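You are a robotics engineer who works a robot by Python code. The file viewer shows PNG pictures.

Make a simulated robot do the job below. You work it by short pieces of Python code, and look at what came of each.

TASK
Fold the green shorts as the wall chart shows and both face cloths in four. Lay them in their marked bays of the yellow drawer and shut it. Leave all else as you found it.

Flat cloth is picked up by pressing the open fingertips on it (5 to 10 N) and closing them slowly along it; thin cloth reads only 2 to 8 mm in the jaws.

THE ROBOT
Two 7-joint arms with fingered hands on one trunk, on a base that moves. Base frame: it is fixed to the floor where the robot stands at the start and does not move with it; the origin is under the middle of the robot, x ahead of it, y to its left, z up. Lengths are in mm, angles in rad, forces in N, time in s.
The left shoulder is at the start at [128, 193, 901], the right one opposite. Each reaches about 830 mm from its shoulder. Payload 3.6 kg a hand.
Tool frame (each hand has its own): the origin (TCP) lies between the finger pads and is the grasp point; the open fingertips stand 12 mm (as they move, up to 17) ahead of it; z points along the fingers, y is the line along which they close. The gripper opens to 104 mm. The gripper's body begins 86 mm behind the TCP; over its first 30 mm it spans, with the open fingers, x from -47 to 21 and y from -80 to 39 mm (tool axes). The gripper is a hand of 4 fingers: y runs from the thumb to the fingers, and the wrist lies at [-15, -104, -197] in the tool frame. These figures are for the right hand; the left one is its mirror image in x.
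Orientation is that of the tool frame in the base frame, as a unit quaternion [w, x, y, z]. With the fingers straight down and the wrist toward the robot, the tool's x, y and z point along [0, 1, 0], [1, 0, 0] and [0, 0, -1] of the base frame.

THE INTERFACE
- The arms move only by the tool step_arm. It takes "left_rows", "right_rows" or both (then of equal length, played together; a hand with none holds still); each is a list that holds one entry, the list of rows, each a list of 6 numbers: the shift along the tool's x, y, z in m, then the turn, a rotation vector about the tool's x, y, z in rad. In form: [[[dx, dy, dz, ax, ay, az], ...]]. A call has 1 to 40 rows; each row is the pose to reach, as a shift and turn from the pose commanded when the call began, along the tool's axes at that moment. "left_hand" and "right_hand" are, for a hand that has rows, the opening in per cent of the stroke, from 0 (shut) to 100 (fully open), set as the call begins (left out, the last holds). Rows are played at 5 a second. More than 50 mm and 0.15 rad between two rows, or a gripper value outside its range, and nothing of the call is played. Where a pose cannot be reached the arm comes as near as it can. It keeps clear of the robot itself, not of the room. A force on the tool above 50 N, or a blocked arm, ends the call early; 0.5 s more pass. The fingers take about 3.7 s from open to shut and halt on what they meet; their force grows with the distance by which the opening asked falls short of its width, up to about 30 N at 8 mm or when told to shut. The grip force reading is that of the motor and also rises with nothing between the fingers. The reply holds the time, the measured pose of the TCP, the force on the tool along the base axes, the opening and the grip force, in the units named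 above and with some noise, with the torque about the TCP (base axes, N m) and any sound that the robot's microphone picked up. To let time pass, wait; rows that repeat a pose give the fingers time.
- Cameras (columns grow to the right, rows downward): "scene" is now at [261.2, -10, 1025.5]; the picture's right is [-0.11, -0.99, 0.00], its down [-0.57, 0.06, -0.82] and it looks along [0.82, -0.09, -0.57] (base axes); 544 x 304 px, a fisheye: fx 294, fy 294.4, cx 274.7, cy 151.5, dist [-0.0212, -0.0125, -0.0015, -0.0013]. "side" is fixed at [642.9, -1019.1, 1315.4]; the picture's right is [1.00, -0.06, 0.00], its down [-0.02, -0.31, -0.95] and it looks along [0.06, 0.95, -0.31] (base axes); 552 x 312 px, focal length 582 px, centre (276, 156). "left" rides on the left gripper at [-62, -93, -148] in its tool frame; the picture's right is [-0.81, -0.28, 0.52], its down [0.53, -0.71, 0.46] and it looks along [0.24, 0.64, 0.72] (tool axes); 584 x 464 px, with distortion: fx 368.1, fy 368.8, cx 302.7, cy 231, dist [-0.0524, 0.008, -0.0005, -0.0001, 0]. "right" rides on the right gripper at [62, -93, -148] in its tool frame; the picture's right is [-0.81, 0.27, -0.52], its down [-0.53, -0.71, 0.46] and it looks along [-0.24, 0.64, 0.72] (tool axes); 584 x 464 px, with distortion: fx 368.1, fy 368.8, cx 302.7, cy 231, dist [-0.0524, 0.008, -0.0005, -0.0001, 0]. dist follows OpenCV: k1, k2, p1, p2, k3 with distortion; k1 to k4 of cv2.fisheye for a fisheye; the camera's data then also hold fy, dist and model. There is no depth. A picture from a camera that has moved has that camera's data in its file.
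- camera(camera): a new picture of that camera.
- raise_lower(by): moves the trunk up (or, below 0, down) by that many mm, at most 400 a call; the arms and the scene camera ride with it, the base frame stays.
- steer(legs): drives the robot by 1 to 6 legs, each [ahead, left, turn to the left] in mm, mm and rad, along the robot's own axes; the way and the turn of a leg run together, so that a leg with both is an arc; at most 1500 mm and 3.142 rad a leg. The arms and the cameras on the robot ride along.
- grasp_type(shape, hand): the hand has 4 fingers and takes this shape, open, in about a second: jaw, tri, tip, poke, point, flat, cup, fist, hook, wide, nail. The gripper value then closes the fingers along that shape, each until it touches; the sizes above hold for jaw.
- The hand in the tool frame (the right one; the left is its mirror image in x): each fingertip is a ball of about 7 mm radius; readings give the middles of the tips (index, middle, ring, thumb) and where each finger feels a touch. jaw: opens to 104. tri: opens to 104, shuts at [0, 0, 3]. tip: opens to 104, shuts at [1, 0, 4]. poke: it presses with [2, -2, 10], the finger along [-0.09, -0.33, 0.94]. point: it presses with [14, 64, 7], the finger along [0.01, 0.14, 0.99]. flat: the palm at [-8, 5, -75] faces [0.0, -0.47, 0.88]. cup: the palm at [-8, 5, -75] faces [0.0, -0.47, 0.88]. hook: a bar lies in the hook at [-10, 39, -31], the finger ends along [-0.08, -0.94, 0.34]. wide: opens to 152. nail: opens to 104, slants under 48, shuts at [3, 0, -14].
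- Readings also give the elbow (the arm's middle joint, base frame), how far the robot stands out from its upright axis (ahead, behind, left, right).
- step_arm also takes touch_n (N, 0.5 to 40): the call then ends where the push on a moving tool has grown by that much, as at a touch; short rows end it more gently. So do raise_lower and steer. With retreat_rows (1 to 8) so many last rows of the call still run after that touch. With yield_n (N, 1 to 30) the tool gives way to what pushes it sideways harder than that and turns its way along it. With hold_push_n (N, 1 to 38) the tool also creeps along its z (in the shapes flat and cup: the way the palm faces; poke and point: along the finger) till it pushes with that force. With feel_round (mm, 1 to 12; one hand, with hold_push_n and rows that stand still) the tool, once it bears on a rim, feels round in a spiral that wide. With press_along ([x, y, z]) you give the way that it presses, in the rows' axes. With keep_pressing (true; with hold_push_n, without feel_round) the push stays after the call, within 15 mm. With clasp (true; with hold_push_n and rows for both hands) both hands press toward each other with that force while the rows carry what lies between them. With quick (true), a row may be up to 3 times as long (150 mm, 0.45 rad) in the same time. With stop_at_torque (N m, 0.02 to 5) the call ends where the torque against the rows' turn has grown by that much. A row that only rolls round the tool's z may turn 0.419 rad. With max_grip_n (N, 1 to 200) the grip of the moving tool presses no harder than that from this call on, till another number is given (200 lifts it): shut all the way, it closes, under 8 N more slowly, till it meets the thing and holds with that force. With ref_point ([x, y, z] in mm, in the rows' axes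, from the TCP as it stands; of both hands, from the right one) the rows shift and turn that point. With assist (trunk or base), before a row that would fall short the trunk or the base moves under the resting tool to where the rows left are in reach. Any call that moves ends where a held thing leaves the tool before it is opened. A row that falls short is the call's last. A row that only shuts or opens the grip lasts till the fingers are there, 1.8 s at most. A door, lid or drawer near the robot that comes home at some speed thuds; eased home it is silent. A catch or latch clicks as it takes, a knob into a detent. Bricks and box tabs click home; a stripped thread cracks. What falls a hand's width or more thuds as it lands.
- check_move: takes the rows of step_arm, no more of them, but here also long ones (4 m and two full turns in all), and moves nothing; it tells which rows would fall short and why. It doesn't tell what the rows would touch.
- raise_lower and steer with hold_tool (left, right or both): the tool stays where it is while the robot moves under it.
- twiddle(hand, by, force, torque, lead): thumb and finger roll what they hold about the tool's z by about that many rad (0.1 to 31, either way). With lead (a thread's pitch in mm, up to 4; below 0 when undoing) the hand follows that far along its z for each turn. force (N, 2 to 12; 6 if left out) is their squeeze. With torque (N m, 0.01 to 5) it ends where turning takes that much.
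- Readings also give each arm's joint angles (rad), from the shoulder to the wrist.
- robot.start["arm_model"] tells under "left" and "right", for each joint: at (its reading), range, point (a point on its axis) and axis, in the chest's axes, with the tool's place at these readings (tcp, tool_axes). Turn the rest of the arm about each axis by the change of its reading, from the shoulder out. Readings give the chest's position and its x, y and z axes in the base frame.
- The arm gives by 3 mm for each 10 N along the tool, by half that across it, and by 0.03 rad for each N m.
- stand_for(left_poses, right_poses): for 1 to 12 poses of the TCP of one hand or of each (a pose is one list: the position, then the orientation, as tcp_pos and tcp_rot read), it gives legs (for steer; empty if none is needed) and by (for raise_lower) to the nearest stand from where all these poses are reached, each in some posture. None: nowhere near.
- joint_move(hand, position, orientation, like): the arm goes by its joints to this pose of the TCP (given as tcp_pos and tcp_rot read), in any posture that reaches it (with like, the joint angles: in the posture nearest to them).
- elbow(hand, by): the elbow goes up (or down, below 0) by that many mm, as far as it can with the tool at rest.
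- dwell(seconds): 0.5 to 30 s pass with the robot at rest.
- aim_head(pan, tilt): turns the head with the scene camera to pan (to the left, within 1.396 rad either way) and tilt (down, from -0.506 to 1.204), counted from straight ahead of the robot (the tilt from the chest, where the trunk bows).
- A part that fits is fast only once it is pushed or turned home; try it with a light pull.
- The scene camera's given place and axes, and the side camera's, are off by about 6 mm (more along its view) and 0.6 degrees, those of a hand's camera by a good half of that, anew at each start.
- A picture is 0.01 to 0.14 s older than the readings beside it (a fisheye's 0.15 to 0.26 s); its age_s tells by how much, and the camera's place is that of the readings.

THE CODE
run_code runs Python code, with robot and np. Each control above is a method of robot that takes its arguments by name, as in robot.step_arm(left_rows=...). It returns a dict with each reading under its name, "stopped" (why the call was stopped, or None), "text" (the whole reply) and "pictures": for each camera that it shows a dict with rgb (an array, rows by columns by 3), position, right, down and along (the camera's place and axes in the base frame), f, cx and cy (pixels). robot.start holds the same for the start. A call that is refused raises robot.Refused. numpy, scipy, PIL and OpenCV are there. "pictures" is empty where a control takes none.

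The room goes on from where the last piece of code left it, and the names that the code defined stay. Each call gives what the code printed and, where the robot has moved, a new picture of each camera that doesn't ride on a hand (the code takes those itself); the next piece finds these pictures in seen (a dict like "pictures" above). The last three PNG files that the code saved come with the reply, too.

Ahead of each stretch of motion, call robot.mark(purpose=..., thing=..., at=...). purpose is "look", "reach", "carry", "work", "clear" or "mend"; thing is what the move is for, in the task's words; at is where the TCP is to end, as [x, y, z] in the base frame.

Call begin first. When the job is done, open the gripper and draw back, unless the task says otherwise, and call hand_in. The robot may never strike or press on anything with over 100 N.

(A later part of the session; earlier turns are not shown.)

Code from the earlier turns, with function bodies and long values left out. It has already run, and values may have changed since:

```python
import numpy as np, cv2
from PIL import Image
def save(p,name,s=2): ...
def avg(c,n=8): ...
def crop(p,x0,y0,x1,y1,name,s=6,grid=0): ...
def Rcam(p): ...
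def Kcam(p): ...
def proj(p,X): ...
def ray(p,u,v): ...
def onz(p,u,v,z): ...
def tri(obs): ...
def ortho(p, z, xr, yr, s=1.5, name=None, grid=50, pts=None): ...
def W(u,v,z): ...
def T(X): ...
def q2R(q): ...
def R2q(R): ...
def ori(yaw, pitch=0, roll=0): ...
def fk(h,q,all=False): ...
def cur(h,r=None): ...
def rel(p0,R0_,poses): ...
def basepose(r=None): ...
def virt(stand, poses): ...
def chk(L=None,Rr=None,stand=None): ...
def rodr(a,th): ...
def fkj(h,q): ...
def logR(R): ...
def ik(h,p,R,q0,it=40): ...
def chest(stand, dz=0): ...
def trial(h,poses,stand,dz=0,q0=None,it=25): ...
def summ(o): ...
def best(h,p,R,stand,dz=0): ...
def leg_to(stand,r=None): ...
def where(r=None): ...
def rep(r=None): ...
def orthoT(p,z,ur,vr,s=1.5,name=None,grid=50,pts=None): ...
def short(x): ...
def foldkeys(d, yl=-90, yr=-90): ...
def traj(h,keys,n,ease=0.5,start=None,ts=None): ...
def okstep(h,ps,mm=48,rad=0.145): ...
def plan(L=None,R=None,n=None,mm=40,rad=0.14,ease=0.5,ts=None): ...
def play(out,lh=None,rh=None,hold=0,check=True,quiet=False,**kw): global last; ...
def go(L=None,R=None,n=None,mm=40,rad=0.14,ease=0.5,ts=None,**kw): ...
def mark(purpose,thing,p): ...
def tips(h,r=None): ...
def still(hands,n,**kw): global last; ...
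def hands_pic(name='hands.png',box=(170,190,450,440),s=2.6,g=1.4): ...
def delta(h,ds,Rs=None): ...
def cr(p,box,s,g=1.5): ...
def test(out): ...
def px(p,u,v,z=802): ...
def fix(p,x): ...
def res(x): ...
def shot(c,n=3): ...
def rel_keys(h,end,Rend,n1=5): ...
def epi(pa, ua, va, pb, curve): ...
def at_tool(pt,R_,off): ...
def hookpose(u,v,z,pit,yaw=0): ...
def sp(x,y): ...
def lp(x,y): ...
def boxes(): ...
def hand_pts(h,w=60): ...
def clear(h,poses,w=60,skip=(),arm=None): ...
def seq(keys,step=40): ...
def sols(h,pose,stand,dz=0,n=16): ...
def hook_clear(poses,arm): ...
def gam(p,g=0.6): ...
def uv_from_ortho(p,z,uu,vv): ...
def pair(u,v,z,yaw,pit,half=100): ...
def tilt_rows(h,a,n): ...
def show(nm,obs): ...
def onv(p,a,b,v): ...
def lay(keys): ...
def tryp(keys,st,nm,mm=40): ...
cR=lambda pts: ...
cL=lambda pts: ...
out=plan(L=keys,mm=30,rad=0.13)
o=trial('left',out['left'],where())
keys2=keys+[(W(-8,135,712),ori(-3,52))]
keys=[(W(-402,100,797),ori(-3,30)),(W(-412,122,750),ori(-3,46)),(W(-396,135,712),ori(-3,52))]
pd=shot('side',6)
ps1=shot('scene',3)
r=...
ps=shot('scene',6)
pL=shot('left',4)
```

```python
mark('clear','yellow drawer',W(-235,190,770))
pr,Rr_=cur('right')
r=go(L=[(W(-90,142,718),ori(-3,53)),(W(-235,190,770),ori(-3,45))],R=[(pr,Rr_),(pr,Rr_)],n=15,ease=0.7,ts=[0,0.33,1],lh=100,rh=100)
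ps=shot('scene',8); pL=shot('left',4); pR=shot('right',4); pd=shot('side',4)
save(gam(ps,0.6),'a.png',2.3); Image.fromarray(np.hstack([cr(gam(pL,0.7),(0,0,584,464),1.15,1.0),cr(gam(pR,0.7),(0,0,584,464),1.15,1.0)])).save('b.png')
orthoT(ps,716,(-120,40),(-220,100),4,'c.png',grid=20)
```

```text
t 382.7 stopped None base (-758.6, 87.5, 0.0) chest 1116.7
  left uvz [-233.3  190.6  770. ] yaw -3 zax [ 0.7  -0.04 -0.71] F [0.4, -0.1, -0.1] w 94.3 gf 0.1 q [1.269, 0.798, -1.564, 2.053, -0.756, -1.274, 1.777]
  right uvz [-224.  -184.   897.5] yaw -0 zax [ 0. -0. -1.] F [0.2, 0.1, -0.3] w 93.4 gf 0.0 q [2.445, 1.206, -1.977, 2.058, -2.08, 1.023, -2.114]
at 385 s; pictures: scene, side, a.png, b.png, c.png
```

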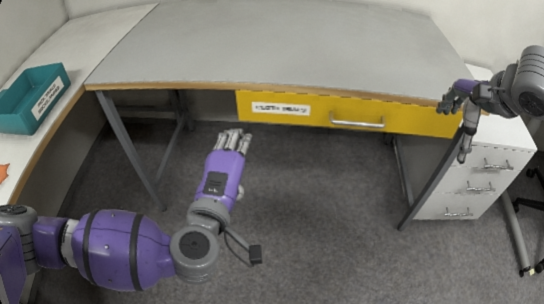

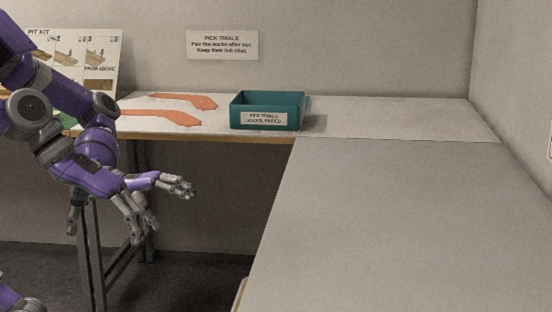

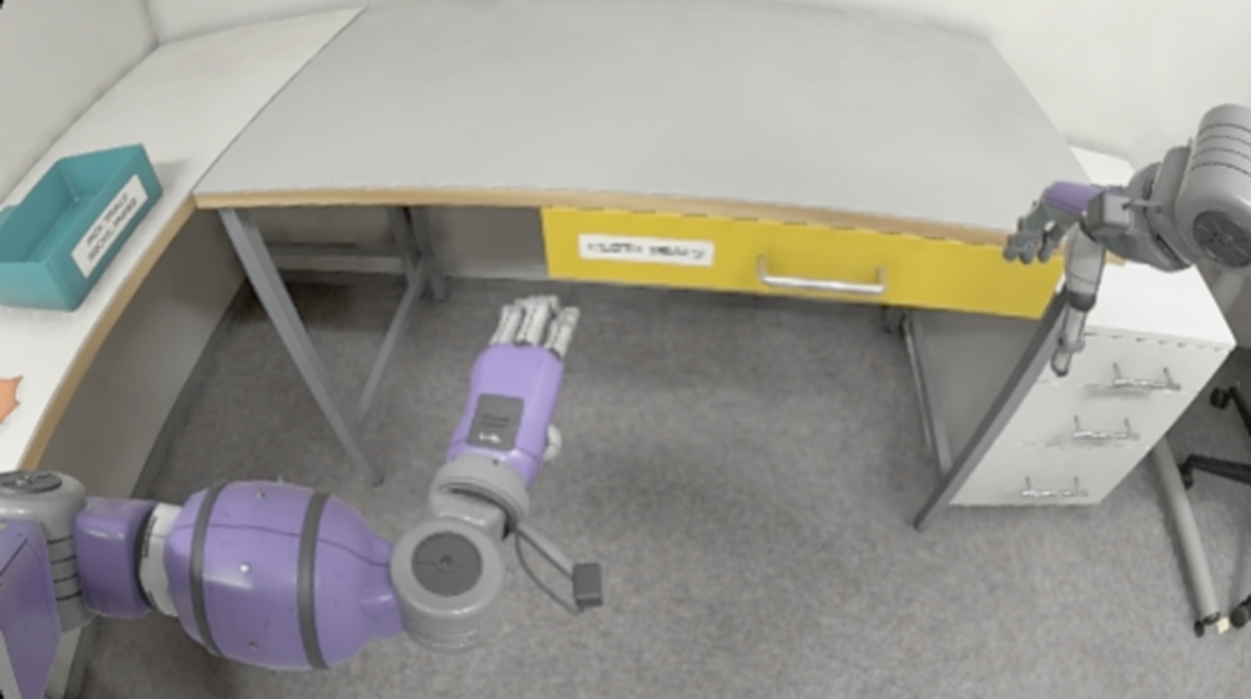

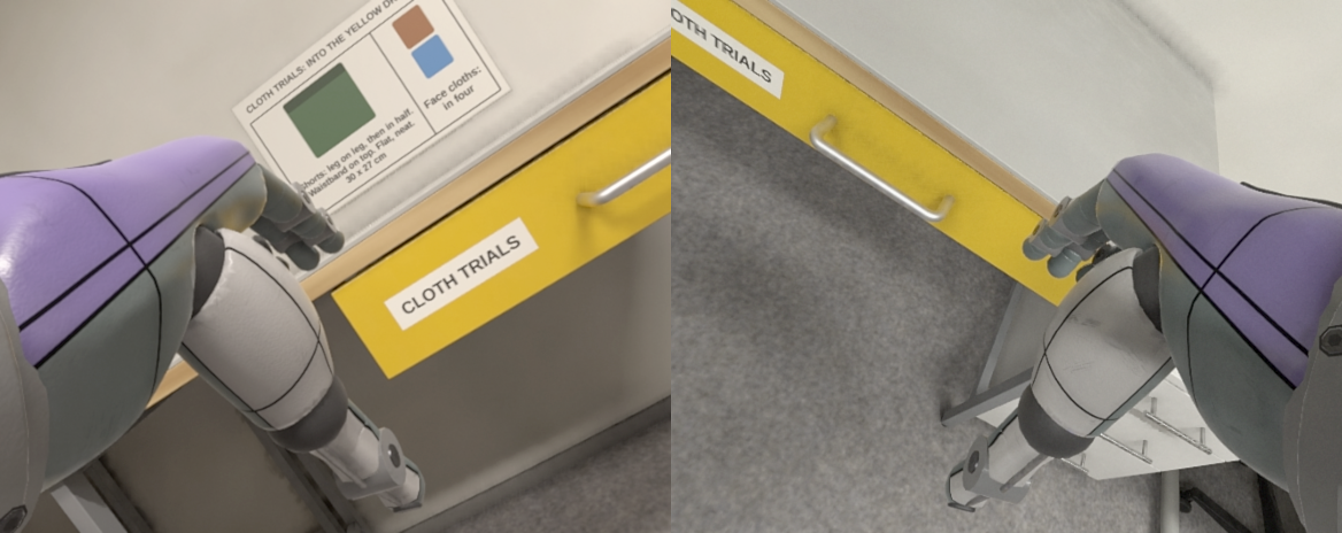

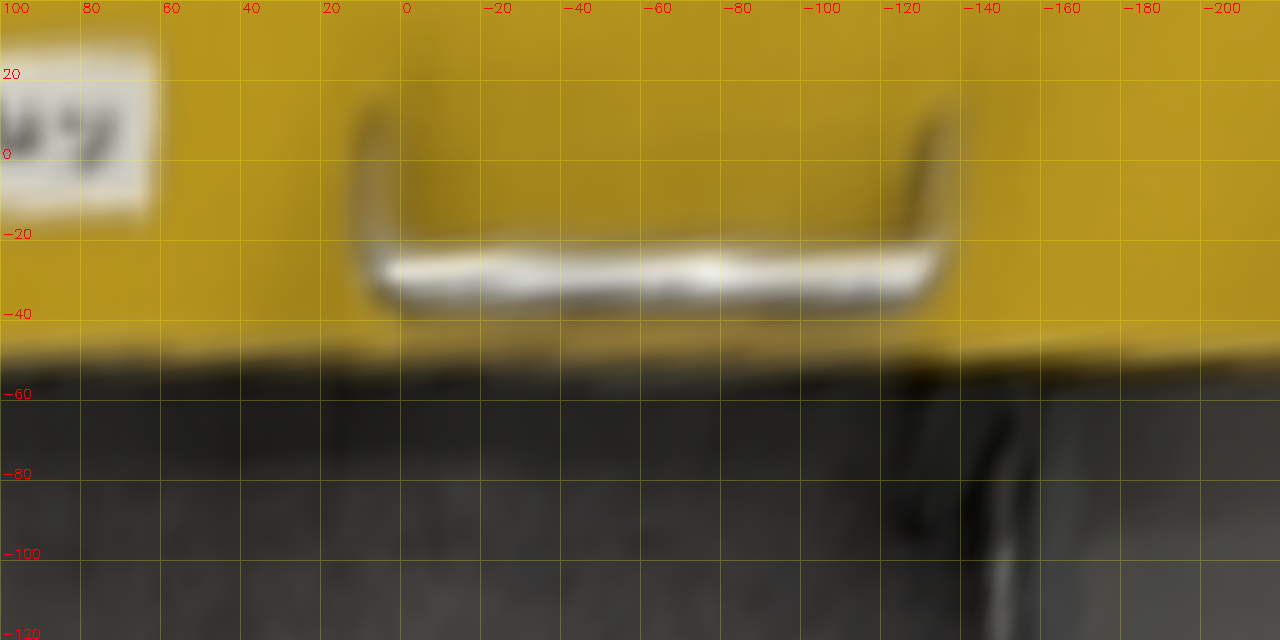

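Request:
hand_in()

```text
Handed in.
```

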